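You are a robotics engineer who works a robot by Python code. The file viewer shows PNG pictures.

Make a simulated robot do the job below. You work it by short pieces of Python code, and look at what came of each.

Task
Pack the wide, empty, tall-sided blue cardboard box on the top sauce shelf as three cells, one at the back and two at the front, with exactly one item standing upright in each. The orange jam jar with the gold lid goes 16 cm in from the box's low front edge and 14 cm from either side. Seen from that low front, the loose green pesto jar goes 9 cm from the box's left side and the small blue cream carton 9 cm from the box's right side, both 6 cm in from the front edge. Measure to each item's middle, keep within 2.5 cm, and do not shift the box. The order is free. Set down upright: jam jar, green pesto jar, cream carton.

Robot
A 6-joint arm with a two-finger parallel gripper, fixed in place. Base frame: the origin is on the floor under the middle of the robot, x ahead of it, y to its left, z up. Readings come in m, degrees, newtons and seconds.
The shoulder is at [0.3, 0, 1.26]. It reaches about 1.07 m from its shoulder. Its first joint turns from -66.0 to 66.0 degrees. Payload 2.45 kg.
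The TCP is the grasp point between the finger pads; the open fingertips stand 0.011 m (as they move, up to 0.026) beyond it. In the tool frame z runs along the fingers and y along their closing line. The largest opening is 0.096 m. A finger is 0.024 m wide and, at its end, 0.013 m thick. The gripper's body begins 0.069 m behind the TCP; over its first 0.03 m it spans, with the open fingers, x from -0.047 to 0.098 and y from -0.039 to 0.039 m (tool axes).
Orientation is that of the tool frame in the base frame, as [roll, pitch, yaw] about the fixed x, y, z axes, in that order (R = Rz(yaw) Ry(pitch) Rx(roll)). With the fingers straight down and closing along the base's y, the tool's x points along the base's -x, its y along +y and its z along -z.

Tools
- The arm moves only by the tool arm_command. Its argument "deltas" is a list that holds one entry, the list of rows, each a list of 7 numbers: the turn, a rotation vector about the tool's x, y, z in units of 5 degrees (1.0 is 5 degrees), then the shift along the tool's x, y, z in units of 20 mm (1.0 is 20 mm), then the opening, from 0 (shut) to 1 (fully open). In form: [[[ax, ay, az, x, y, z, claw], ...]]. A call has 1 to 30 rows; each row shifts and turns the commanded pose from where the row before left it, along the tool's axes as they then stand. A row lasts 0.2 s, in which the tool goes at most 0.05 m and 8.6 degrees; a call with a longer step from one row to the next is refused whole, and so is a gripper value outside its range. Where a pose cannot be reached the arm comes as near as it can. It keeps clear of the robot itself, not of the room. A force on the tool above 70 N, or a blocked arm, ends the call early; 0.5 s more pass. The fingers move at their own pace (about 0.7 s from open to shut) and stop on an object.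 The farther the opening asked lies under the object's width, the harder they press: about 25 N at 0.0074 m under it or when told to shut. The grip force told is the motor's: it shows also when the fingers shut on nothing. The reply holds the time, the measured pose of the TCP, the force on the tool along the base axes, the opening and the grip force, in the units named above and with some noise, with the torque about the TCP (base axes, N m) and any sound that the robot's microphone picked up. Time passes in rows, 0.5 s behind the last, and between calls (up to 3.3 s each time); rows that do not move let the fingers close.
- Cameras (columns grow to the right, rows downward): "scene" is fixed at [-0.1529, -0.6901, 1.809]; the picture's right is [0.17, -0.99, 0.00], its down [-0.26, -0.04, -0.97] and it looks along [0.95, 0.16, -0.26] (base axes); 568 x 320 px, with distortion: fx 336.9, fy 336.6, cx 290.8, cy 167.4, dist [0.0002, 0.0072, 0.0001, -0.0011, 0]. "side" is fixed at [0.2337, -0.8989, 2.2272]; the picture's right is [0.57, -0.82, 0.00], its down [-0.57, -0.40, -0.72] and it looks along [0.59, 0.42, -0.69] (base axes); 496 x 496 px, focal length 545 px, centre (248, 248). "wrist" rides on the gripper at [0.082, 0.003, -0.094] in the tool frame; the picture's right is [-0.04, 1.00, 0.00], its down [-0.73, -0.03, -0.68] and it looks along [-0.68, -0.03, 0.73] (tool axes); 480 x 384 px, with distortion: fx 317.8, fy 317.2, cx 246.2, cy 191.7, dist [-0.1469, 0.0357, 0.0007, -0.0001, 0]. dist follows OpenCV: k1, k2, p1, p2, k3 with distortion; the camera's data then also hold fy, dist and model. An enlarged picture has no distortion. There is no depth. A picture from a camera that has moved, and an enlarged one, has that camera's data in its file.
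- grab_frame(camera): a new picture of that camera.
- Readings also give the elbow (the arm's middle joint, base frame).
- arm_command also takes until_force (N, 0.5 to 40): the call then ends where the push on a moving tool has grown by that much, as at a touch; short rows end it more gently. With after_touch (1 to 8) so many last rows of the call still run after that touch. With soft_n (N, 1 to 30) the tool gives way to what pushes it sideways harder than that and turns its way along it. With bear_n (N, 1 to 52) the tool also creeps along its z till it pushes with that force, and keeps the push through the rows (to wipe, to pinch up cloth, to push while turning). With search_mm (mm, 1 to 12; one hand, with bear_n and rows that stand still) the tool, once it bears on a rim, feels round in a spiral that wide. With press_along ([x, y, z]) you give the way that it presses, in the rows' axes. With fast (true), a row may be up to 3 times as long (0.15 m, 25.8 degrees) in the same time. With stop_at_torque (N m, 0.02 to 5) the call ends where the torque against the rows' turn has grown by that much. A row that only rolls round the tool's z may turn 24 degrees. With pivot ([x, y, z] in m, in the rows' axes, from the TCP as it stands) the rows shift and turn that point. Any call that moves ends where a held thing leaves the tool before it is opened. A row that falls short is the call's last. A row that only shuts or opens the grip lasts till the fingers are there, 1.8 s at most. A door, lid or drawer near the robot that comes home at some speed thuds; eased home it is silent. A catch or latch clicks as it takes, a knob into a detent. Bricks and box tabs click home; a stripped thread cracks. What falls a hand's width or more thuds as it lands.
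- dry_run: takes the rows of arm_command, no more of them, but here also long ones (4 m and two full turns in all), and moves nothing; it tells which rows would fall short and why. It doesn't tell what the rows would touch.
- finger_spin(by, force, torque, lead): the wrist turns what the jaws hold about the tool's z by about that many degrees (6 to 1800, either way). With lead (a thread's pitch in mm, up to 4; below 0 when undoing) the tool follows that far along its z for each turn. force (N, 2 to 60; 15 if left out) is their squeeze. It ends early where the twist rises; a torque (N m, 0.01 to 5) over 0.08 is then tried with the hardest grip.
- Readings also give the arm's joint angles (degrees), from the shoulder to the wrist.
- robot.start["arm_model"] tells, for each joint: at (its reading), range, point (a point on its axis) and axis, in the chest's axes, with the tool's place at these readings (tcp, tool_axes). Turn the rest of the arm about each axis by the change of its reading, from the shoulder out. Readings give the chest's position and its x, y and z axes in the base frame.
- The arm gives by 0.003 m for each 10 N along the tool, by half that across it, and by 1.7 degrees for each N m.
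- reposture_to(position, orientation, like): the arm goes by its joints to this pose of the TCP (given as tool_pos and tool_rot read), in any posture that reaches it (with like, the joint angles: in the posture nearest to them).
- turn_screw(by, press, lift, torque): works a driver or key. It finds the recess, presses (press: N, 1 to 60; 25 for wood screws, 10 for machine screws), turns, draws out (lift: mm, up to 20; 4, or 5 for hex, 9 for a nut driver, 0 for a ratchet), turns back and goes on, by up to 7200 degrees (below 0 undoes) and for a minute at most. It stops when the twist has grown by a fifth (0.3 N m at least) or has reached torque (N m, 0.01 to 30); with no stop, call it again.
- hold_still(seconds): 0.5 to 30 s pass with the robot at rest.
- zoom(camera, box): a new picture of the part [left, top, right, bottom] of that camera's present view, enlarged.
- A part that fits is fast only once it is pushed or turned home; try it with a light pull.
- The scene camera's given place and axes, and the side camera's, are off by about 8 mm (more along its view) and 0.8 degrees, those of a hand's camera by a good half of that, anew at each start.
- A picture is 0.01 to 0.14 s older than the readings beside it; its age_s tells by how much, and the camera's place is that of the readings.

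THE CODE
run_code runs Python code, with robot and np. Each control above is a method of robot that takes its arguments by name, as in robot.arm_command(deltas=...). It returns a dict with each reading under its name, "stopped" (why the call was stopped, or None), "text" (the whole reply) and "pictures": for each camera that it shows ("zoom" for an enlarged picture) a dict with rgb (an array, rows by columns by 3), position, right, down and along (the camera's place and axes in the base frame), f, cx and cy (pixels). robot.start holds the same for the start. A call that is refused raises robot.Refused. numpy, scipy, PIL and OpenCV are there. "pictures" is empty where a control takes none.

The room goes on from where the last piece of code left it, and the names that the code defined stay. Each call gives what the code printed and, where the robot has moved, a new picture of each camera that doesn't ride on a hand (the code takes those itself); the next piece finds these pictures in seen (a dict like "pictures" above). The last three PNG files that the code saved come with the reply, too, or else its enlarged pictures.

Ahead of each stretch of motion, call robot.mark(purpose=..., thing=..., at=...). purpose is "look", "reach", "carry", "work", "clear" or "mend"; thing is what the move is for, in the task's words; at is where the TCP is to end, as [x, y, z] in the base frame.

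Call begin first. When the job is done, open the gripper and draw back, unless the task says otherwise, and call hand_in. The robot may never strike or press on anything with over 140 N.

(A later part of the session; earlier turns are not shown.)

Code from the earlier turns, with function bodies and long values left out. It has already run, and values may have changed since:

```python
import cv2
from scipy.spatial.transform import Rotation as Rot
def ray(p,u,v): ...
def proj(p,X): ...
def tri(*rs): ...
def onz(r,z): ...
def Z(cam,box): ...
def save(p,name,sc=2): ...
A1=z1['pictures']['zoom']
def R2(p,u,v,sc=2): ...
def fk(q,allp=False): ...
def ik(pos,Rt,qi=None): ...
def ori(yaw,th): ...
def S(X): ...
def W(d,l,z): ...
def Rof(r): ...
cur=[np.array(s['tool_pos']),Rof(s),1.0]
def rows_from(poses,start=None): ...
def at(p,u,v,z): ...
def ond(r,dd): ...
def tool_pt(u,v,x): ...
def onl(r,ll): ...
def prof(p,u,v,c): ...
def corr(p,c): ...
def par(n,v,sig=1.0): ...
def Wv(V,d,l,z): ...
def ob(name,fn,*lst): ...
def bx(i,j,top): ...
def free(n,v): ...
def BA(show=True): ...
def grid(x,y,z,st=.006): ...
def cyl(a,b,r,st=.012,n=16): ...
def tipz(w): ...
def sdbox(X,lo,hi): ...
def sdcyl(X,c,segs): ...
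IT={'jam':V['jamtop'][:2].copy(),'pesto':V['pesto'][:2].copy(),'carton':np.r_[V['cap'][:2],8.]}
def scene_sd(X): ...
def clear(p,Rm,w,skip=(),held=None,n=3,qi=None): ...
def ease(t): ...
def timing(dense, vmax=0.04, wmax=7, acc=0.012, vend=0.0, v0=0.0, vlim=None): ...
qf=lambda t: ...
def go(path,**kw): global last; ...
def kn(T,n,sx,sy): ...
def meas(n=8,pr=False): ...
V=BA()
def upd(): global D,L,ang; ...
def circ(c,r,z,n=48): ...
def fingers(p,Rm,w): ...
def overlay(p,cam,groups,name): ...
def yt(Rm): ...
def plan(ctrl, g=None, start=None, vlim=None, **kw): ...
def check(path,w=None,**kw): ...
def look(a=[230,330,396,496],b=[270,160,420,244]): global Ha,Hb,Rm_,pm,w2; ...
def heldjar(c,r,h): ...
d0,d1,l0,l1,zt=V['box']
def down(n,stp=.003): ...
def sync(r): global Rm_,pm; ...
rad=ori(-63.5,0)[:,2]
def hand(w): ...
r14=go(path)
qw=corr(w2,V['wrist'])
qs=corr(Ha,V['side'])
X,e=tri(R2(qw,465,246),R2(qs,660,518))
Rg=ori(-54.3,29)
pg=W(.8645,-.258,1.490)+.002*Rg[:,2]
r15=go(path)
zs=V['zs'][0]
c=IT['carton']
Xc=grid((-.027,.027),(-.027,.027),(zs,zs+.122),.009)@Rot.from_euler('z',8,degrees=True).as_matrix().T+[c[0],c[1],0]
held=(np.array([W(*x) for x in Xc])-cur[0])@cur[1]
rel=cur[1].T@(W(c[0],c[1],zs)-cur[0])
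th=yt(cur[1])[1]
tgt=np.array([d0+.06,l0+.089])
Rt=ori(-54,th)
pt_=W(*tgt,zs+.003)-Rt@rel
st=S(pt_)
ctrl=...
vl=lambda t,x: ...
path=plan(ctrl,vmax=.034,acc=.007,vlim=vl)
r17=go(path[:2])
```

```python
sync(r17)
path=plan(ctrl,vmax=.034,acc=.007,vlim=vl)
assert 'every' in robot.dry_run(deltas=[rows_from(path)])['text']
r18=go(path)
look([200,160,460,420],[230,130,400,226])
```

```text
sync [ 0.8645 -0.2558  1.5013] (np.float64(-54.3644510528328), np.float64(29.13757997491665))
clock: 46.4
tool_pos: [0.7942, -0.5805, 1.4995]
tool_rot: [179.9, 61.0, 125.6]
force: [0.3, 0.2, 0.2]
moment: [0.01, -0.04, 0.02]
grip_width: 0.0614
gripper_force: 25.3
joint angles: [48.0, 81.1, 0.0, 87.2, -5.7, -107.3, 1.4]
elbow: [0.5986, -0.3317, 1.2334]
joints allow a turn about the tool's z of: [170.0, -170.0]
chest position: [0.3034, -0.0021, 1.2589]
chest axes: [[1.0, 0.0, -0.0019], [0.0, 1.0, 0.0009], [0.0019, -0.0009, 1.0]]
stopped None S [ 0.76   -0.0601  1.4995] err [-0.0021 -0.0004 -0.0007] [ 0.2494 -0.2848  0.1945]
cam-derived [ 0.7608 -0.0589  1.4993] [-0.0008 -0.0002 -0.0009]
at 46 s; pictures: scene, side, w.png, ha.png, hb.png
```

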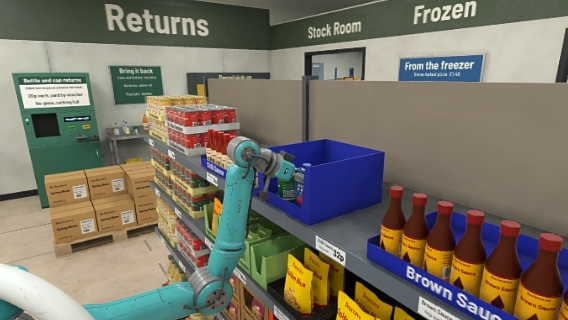

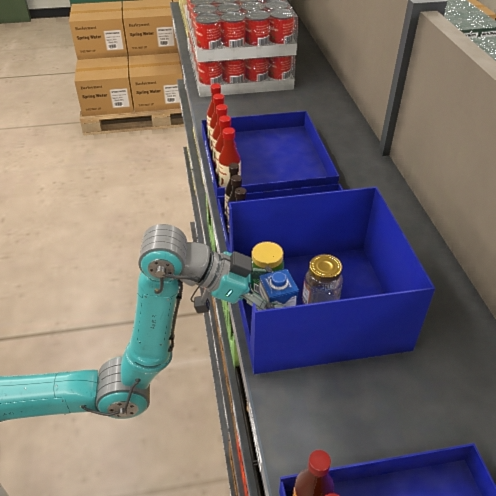

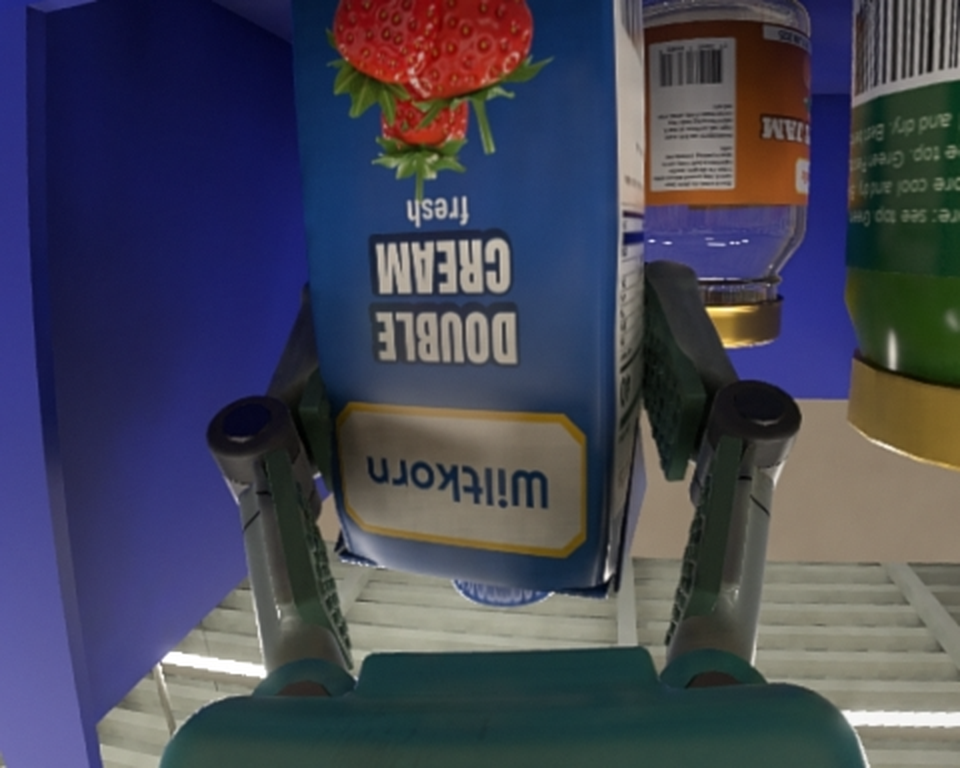

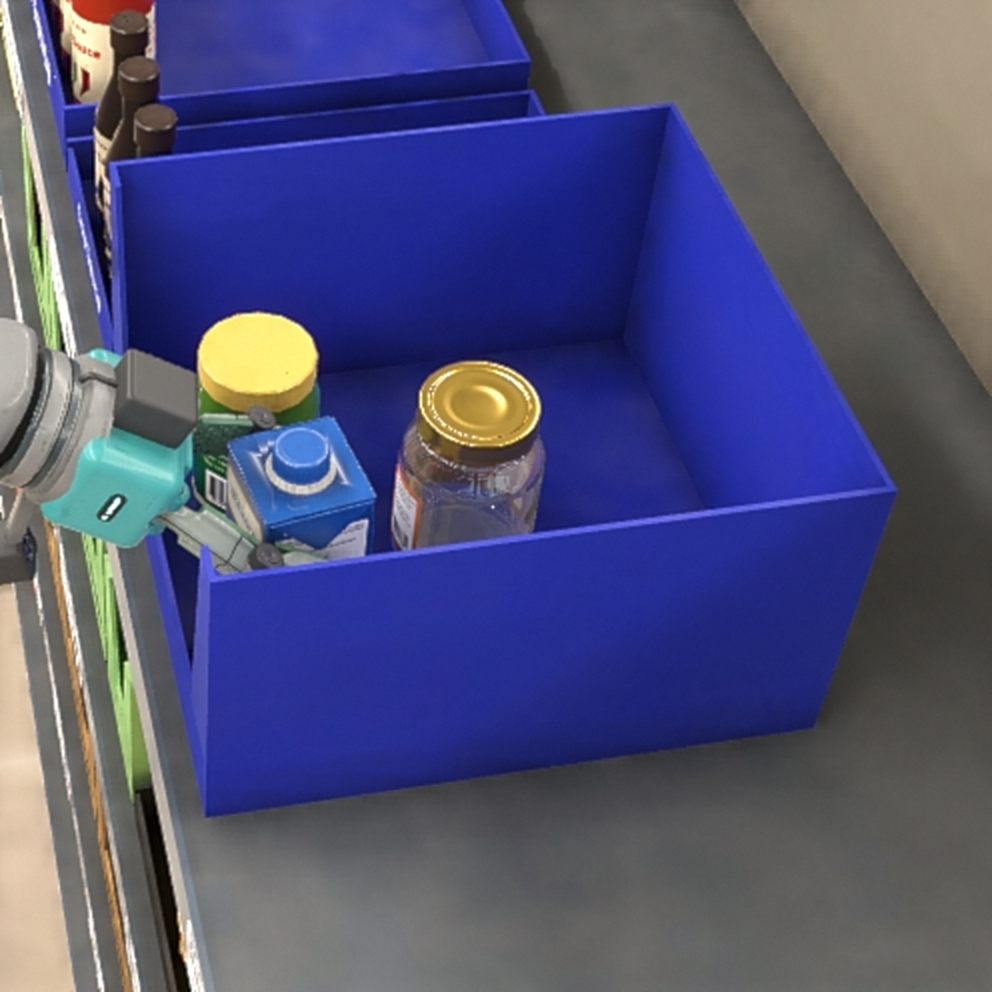

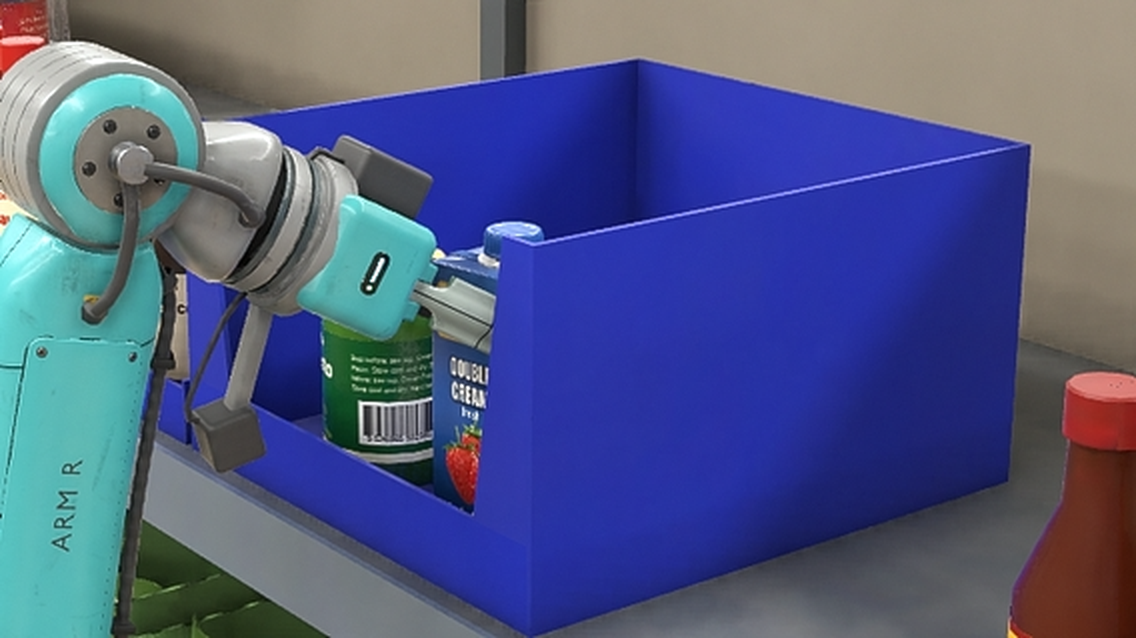

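```python
qs=corr(Ha,V['side']);qc=corr(Hb,V['scene'])
X,e=tri(R2(qs,302,446),R2(qc,513,229));X=S(X);print('cap',X,e,'from front',X[0]-d0,'right',X[1]-l0)
assert abs(X[0]-d0-.06)<.007 and abs(X[1]-l0-.09)<.008
r19=go(down(7,.0018),until_force=3)
sync(r19);c0=S(cur[0]);cS=S(cur[0]+cur[1]@rel);IT['carton']=np.array([cS[0],cS[1],8.]);print(cS)
gp=.077/.096;y_,t_=yt(cur[1]);hz=ori(y_,0)[:,2]
back=plan([np.r_[S(cur[0]-.02*hz)+[0,0,.045],y_,28],np.r_[S(cur[0]-.06*hz)+[0,0,.085],y_,22],np.r_[S(cur[0]-.135*hz)+[0,.012,.115],y_,9]],g=gp,vmax=.025,wmax=5,acc=.006)
check([(cur[0],cur[1],gp)]+back,n=4)
save(meas(1)[2],'w.png')
```

```text
cap [ 0.7577 -0.0587  1.5495] [0.00028828135005820257, 0.0002882813500582916] from front 0.058555029253066104 right 0.08826231347341368
clock: 48.3
tool_pos: [0.7945, -0.5814, 1.4911]
tool_rot: [179.9, 60.9, 125.6]
force: [0.7, -0.5, -0.4]
moment: [-0.01, 0.04, 0.01]
grip_width: 0.0614
gripper_force: 25.0
joint angles: [48.0, 80.0, 0.0, 88.1, -5.7, -107.2, 1.5]
elbow: [0.5999, -0.3318, 1.2228]
joints allow a turn about the tool's z of: [170.0, -170.0]
chest position: [0.3034, -0.0021, 1.2589]
chest axes: [[1.0, 0.0, -0.0019], [0.0, 1.0, 0.0008], [0.0019, -0.0008, 1.0]]
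stopped in row 7: the force on the tool changed by as much as was asked; the commanded pose now lies on the row's line, as far along as the tool got
stopped stopped in row 7: the force on the tool changed by as much as was asked; the commanded pose now lies on the row's line, as far along as the tool got S [ 0.7609 -0.0605  1.4911] err [-0.0018 -0.0013  0.0035] [ 0.2492 -0.1848  0.1949]
sync [ 0.7606 -0.0594  1.4919] (np.float64(-54.28774709209969), np.float64(29.156647103802285))
[ 0.7587 -0.0592  1.4052]
[ 0.7606 -0.0594  1.4919] [-54.3  29.2] [  47.8   80.    88.    -6.  -107.2    1.3]  [(4.7, 'fR', 'carton'), (4.9, 'fL', 'carton'), (11.7, 'fR', 'boxR'), (12.0, 'fL', 'pesto')]
[ 0.7595 -0.0593  1.4945] [-54.3  29.1] [  47.8   80.2   88.    -6.  -107.3    1.3]  [(4.8, 'fL', 'carton'), (4.8, 'fR', 'carton'), (10.7, 'fR', 'boxR'), (12.2, 'fL', 'pesto')]
[ 0.7559 -0.0587  1.5019] [-54.3  28.8] [  47.7   80.8   88.    -6.1 -107.7    1.3]  [(4.7, 'fR', 'carton'), (4.8, 'fL', 'carton'), (8.0, 'fR', 'boxR'), (12.5, 'fL', 'pesto')]
[ 0.7491 -0.0575  1.514 ] [-54.3  28.2] [  47.6   81.8   88.3   -6.2 -108.3    1.1]  [(4.7, 'fR', 'carton'), (5.7, 'fR', 'boxR'), (6.8, 'fL', 'carton'), (14.7, 'fL', 'pesto')]
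[ 0.738  -0.0555  1.5298] [-54.3  26.9] [  47.4   82.8   89.4   -6.5 -109.1    0.9]  [(4.4, 'fR', 'carton'), (10.7, 'fR', 'boxR'), (12.0, 'fL', 'carton'), (18.6, 'fL', 'pesto')]
[ 0.7225 -0.0523  1.5474] [-54.3  24.7] [  47.1   83.5   91.5   -7.  -109.8    0.6]  [(11.7, 'fR', 'carton'), (14.4, 'fR', 'boxR'), (19.7, 'fL', 'carton'), (27.0, 'fL', 'pesto')]
[ 0.7048 -0.0482  1.5631] [-54.3  22.1] [  46.6   83.9   94.4   -7.6 -110.3    0.2]  [(19.8, 'fR', 'boxR'), (33.8, 'fL', 'carton'), (34.4, 'fR', 'carton'), (43.1, 'fL', 'pesto')]
[ 0.6858 -0.0433  1.5769] [-54.3  19. ] [  46.    83.9   97.7   -8.3 -110.6   -0.3]  [(29.1, 'fR', 'boxR'), (53.1, 'fL', 'carton'), (56.9, 'fR', 'carton'), (60.9, 'fL', 'pesto')]
[ 0.666  -0.0377  1.5888] [-54.3  15.7] [  45.3   83.7  101.3   -9.2 -110.6   -0.9]  [(44.4, 'fR', 'boxR'), (74.4, 'fL', 'carton'), (78.7, 'fR', 'carton'), (79.3, 'fL', 'pesto')]
[ 0.6493 -0.0327  1.5973] [-54.3  12.8] [  44.6   83.5  104.4  -10.1 -110.5   -1.5]  [(60.7, 'fR', 'boxR'), (92.4, 'fL', 'carton'), (94.9, 'fL', 'pesto'), (96.2, 'fR', 'carton')]
[ 0.6372 -0.029   1.6028] [-54.3  10.7] [  44.    83.2  106.6  -10.7 -110.3   -1.9]  [(73.0, 'fR', 'boxR'), (100.5, 'fL', 'boxL'), (105.3, 'fL', 'carton'), (106.3, 'fL', 'pesto')]
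[ 0.6298 -0.0266  1.6059] [-54.3   9.4] [  43.7   83.1  107.9  -11.2 -110.2   -2.2]  [(80.7, 'fR', 'boxR'), (102.1, 'fL', 'boxL'), (113.1, 'fL', 'carton'), (113.2, 'fL', 'pesto')]
[ 0.6274 -0.0258  1.6069] [-54.3   9. ] [  43.6   83.   108.3  -11.3 -110.1   -2.3]  [(83.2, 'fR', 'boxR'), (102.8, 'fL', 'boxL'), (115.6, 'fL', 'pesto'), (115.7, 'fL', 'carton')]
13 every row is in reach
at 48 s; pictures: scene, side, w.png
```

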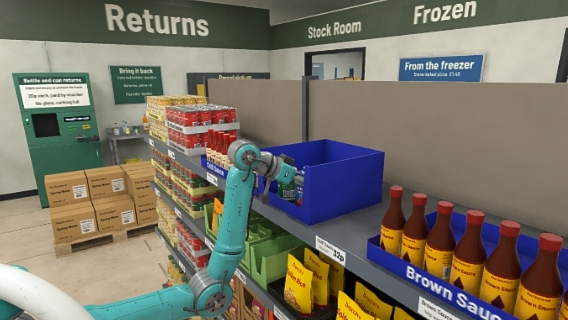

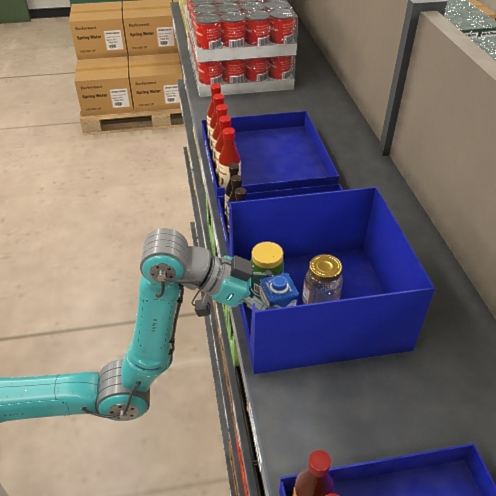

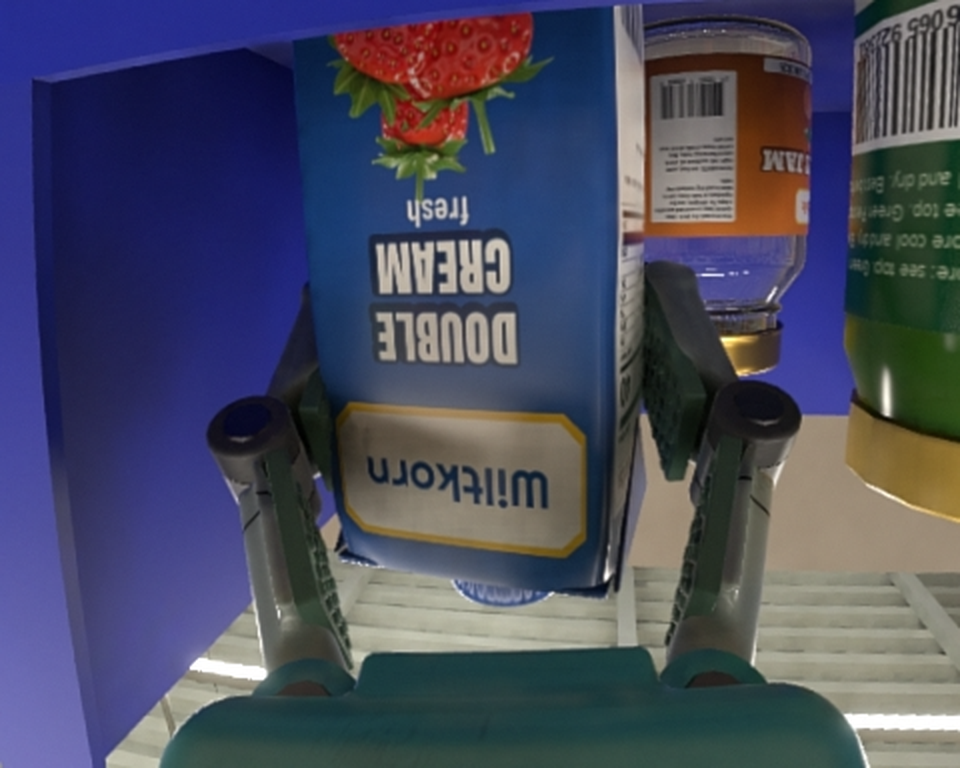

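```python
gp=.078/.096
back=plan([np.r_[S(cur[0]-.004*hz)+[0,0,.05],y_,28],np.r_[S(cur[0]-.04*hz)+[0,0,.095],y_,23],np.r_[S(cur[0]-.14*hz)+[0,.014,.115],y_,8]],g=lambda t:gp if t<.7 else 1.0,vmax=.025,wmax=5,acc=.006)
print([clear(p,R_,g*.096,n=2)[2] for p,R_,g in back]);dr=robot.dry_run(deltas=[rows_from(back)])['text'];print(dr);assert 'every' in dr
robot.mark(purpose='clear',thing='small blue cream carton',at=[float(x) for x in back[-1][0]])
r20=go([(cur[0],cur[1],gp)]+back)
look([200,160,460,420],[240,135,400,230])
```

```text
[[(5.2, 'fR', 'carton'), (5.3, 'fL', 'carton')], [(5.2, 'fR', 'carton'), (5.3, 'fL', 'carton')], [(5.1, 'fR', 'carton'), (5.3, 'fL', 'carton')], [(5.1, 'fR', 'carton'), (9.1, 'fL', 'carton')], [(10.7, 'fR', 'carton'), (14.7, 'fR', 'boxR')], [(20.1, 'fR', 'boxR'), (28.0, 'fR', 'carton')], [(25.9, 'fR', 'boxR'), (48.2, 'fR', 'carton')], [(31.0, 'fR', 'boxR'), (73.1, 'fL', 'pesto')], [(50.8, 'fR', 'boxR'), (88.9, 'fL', 'boxL')], [(67.8, 'fR', 'boxR'), (90.5, 'fL', 'boxL')], [(80.2, 'fR', 'boxR'), (93.5, 'fL', 'boxL')], [(87.6, 'fR', 'boxR'), (96.0, 'fL', 'boxL')], [(90.1, 'fR', 'boxR'), (97.0, 'fL', 'boxL')]]
every row is in reach
clock: 52.3
tool_pos: [0.7223, -0.4568, 1.606]
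tool_rot: [178.2, 81.9, 124.1]
force: [0.0, -0.3, 0.1]
moment: [0.01, 0.01, 0.01]
grip_width: 0.0955
gripper_force: 0.1
joint angles: [43.7, 82.7, 0.0, 109.7, -10.9, -110.1, -2.1]
elbow: [0.6213, -0.3094, 1.2444]
joints allow a turn about the tool's z of: [170.0, -170.0]
chest position: [0.3033, -0.0018, 1.2589]
chest axes: [[1.0, 0.0, -0.0018], [0.0, 1.0, 0.0007], [0.0018, -0.0007, 1.0]]
stopped None S [ 0.6216 -0.0236  1.606 ] err [-0.001   0.0001 -0.0009] [-0.2036  0.0964  0.2273]
cam-derived [ 0.6212 -0.0225  1.6058] [-0.0005  0.0013 -0.0012]
at 52 s; pictures: scene, side, w.png, ha.png, hb.png
```

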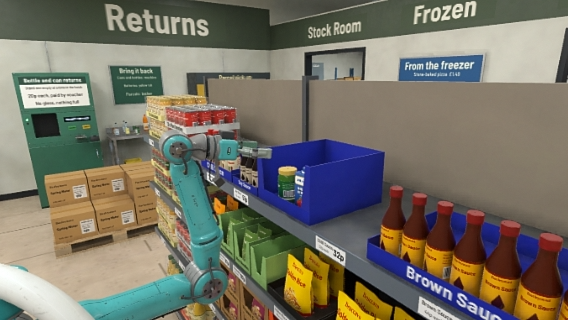

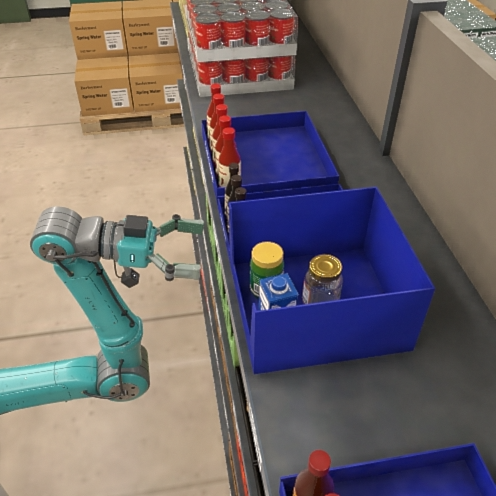

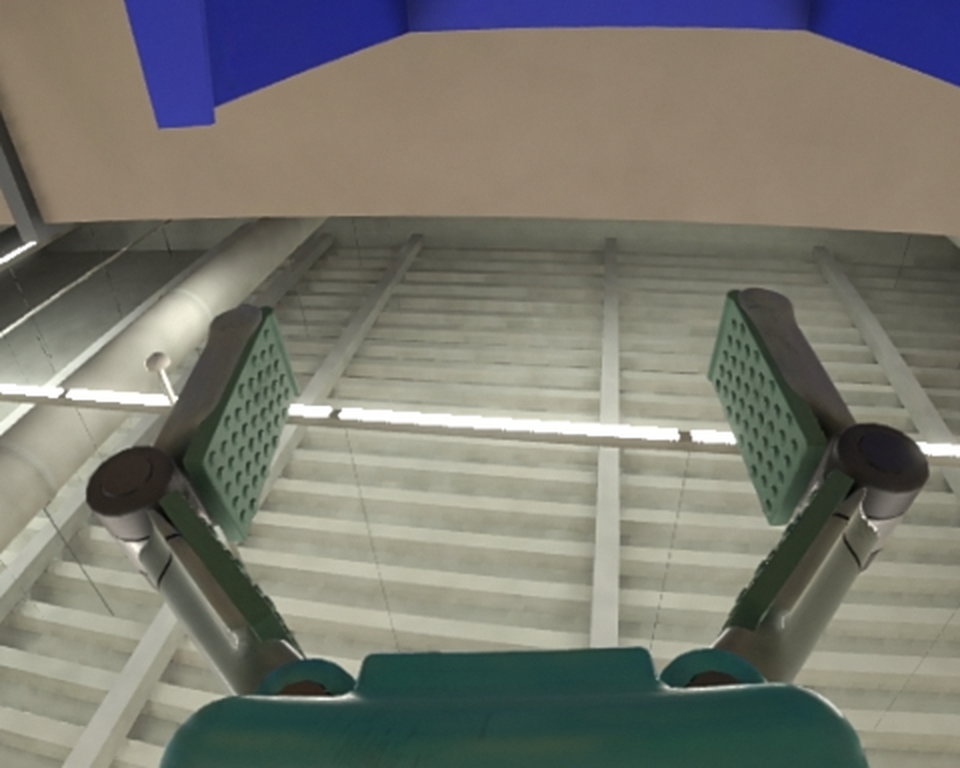

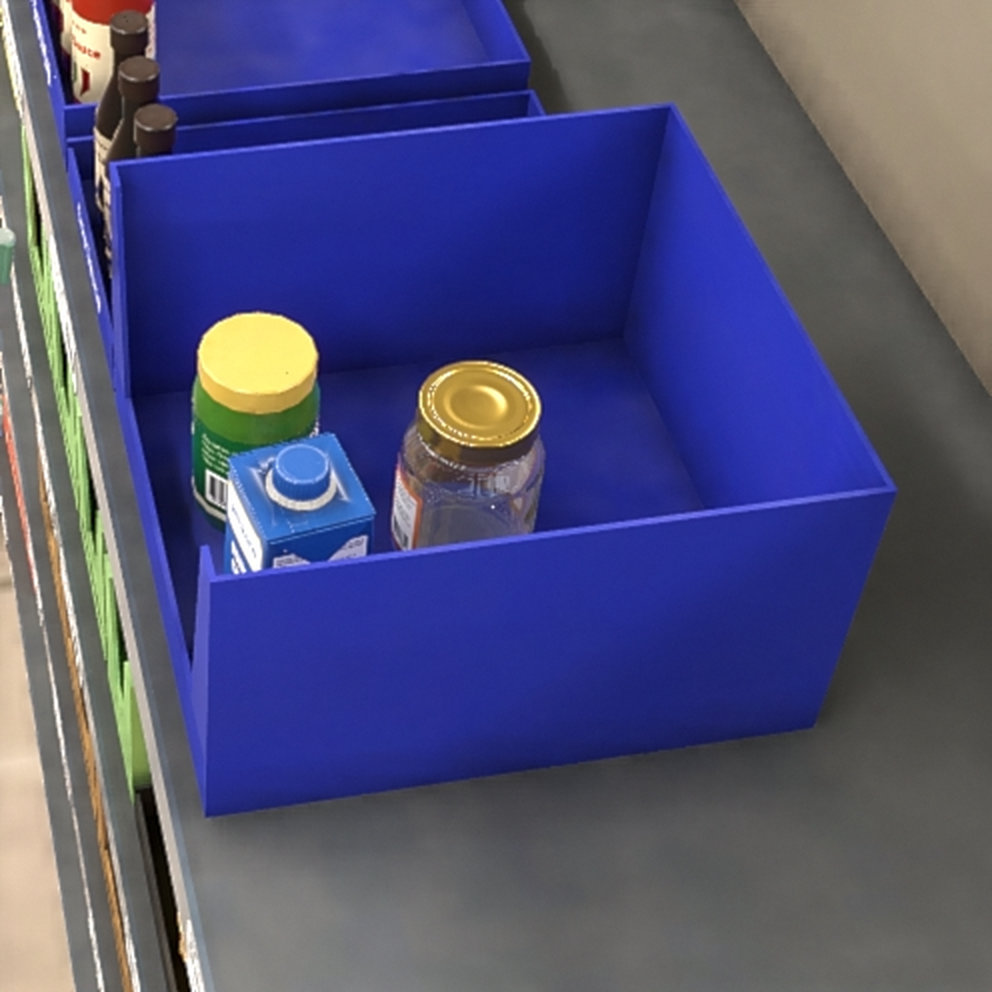

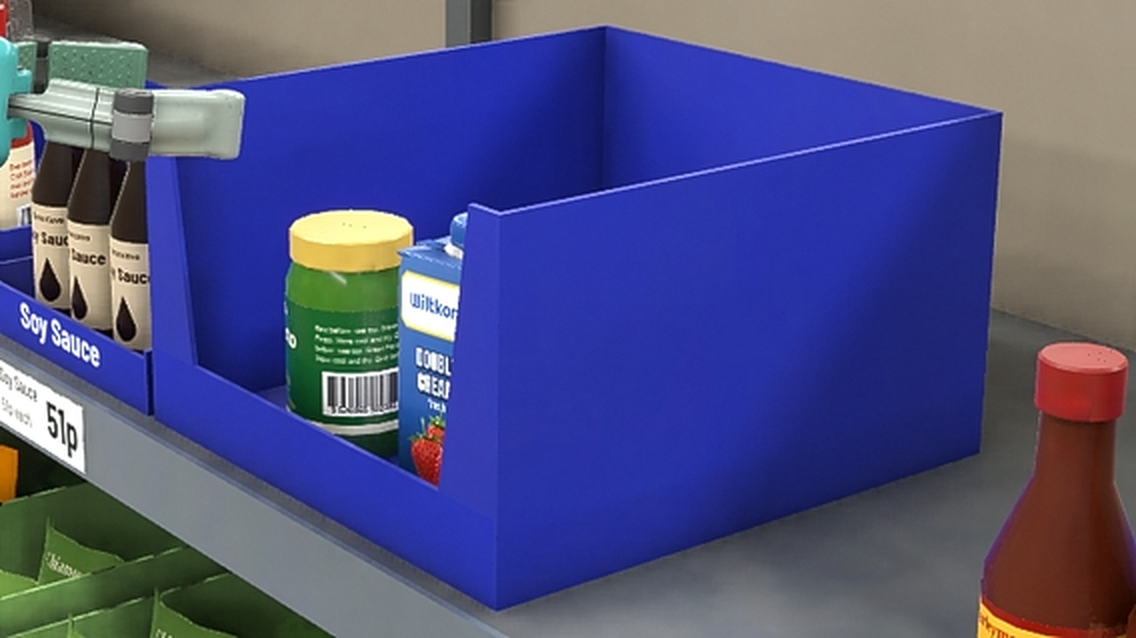

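```python
qs=corr(Ha,V['side']);qc=corr(Hb,V['scene'])
res={'jam':at(qs,480,404,1.5108),'pesto':S(tri(R2(qs,258,353),R2(qc,351,227))[0]),'carton':at(qs,302,464,1.5402)}
for k,X in res.items(): print(k,'front %.1f left %.1f right %.1f cm'%(100*(X[0]-d0),100*(l1-X[1]),100*(X[1]-l0)),X[2])
for k,a,b in [('BLtop',(673,102),(606,26)),('BRtop',(896,490),(1002,112)),('FRtop',(210,582),(499,214))]:
    u,v=a[0]//2,a[1]//2
    m=cv2.matchTemplate(Ha['rgb'][v-18:v+18,u-18:u+18],A1['rgb'][v-7:v+7,u-7:u+7],cv2.TM_CCOEFF_NORMED);print(k,'pixel shift since start',np.array(cv2.minMaxLoc(m)[3])-11)
```

```text
jam front 15.9 left 14.2 right 13.8 cm 1.5108
pesto front 5.9 left 9.1 right 18.8 cm 1.513480385744636
carton front 5.8 left 19.3 right 8.6 cm 1.5402
BLtop pixel shift since start [0 0]
BRtop pixel shift since start [0 0]
FRtop pixel shift since start [0 0]
at 52 s; pictures: none, as the robot has not moved
```

Request:
hand_in()

```text
Handed in.
```

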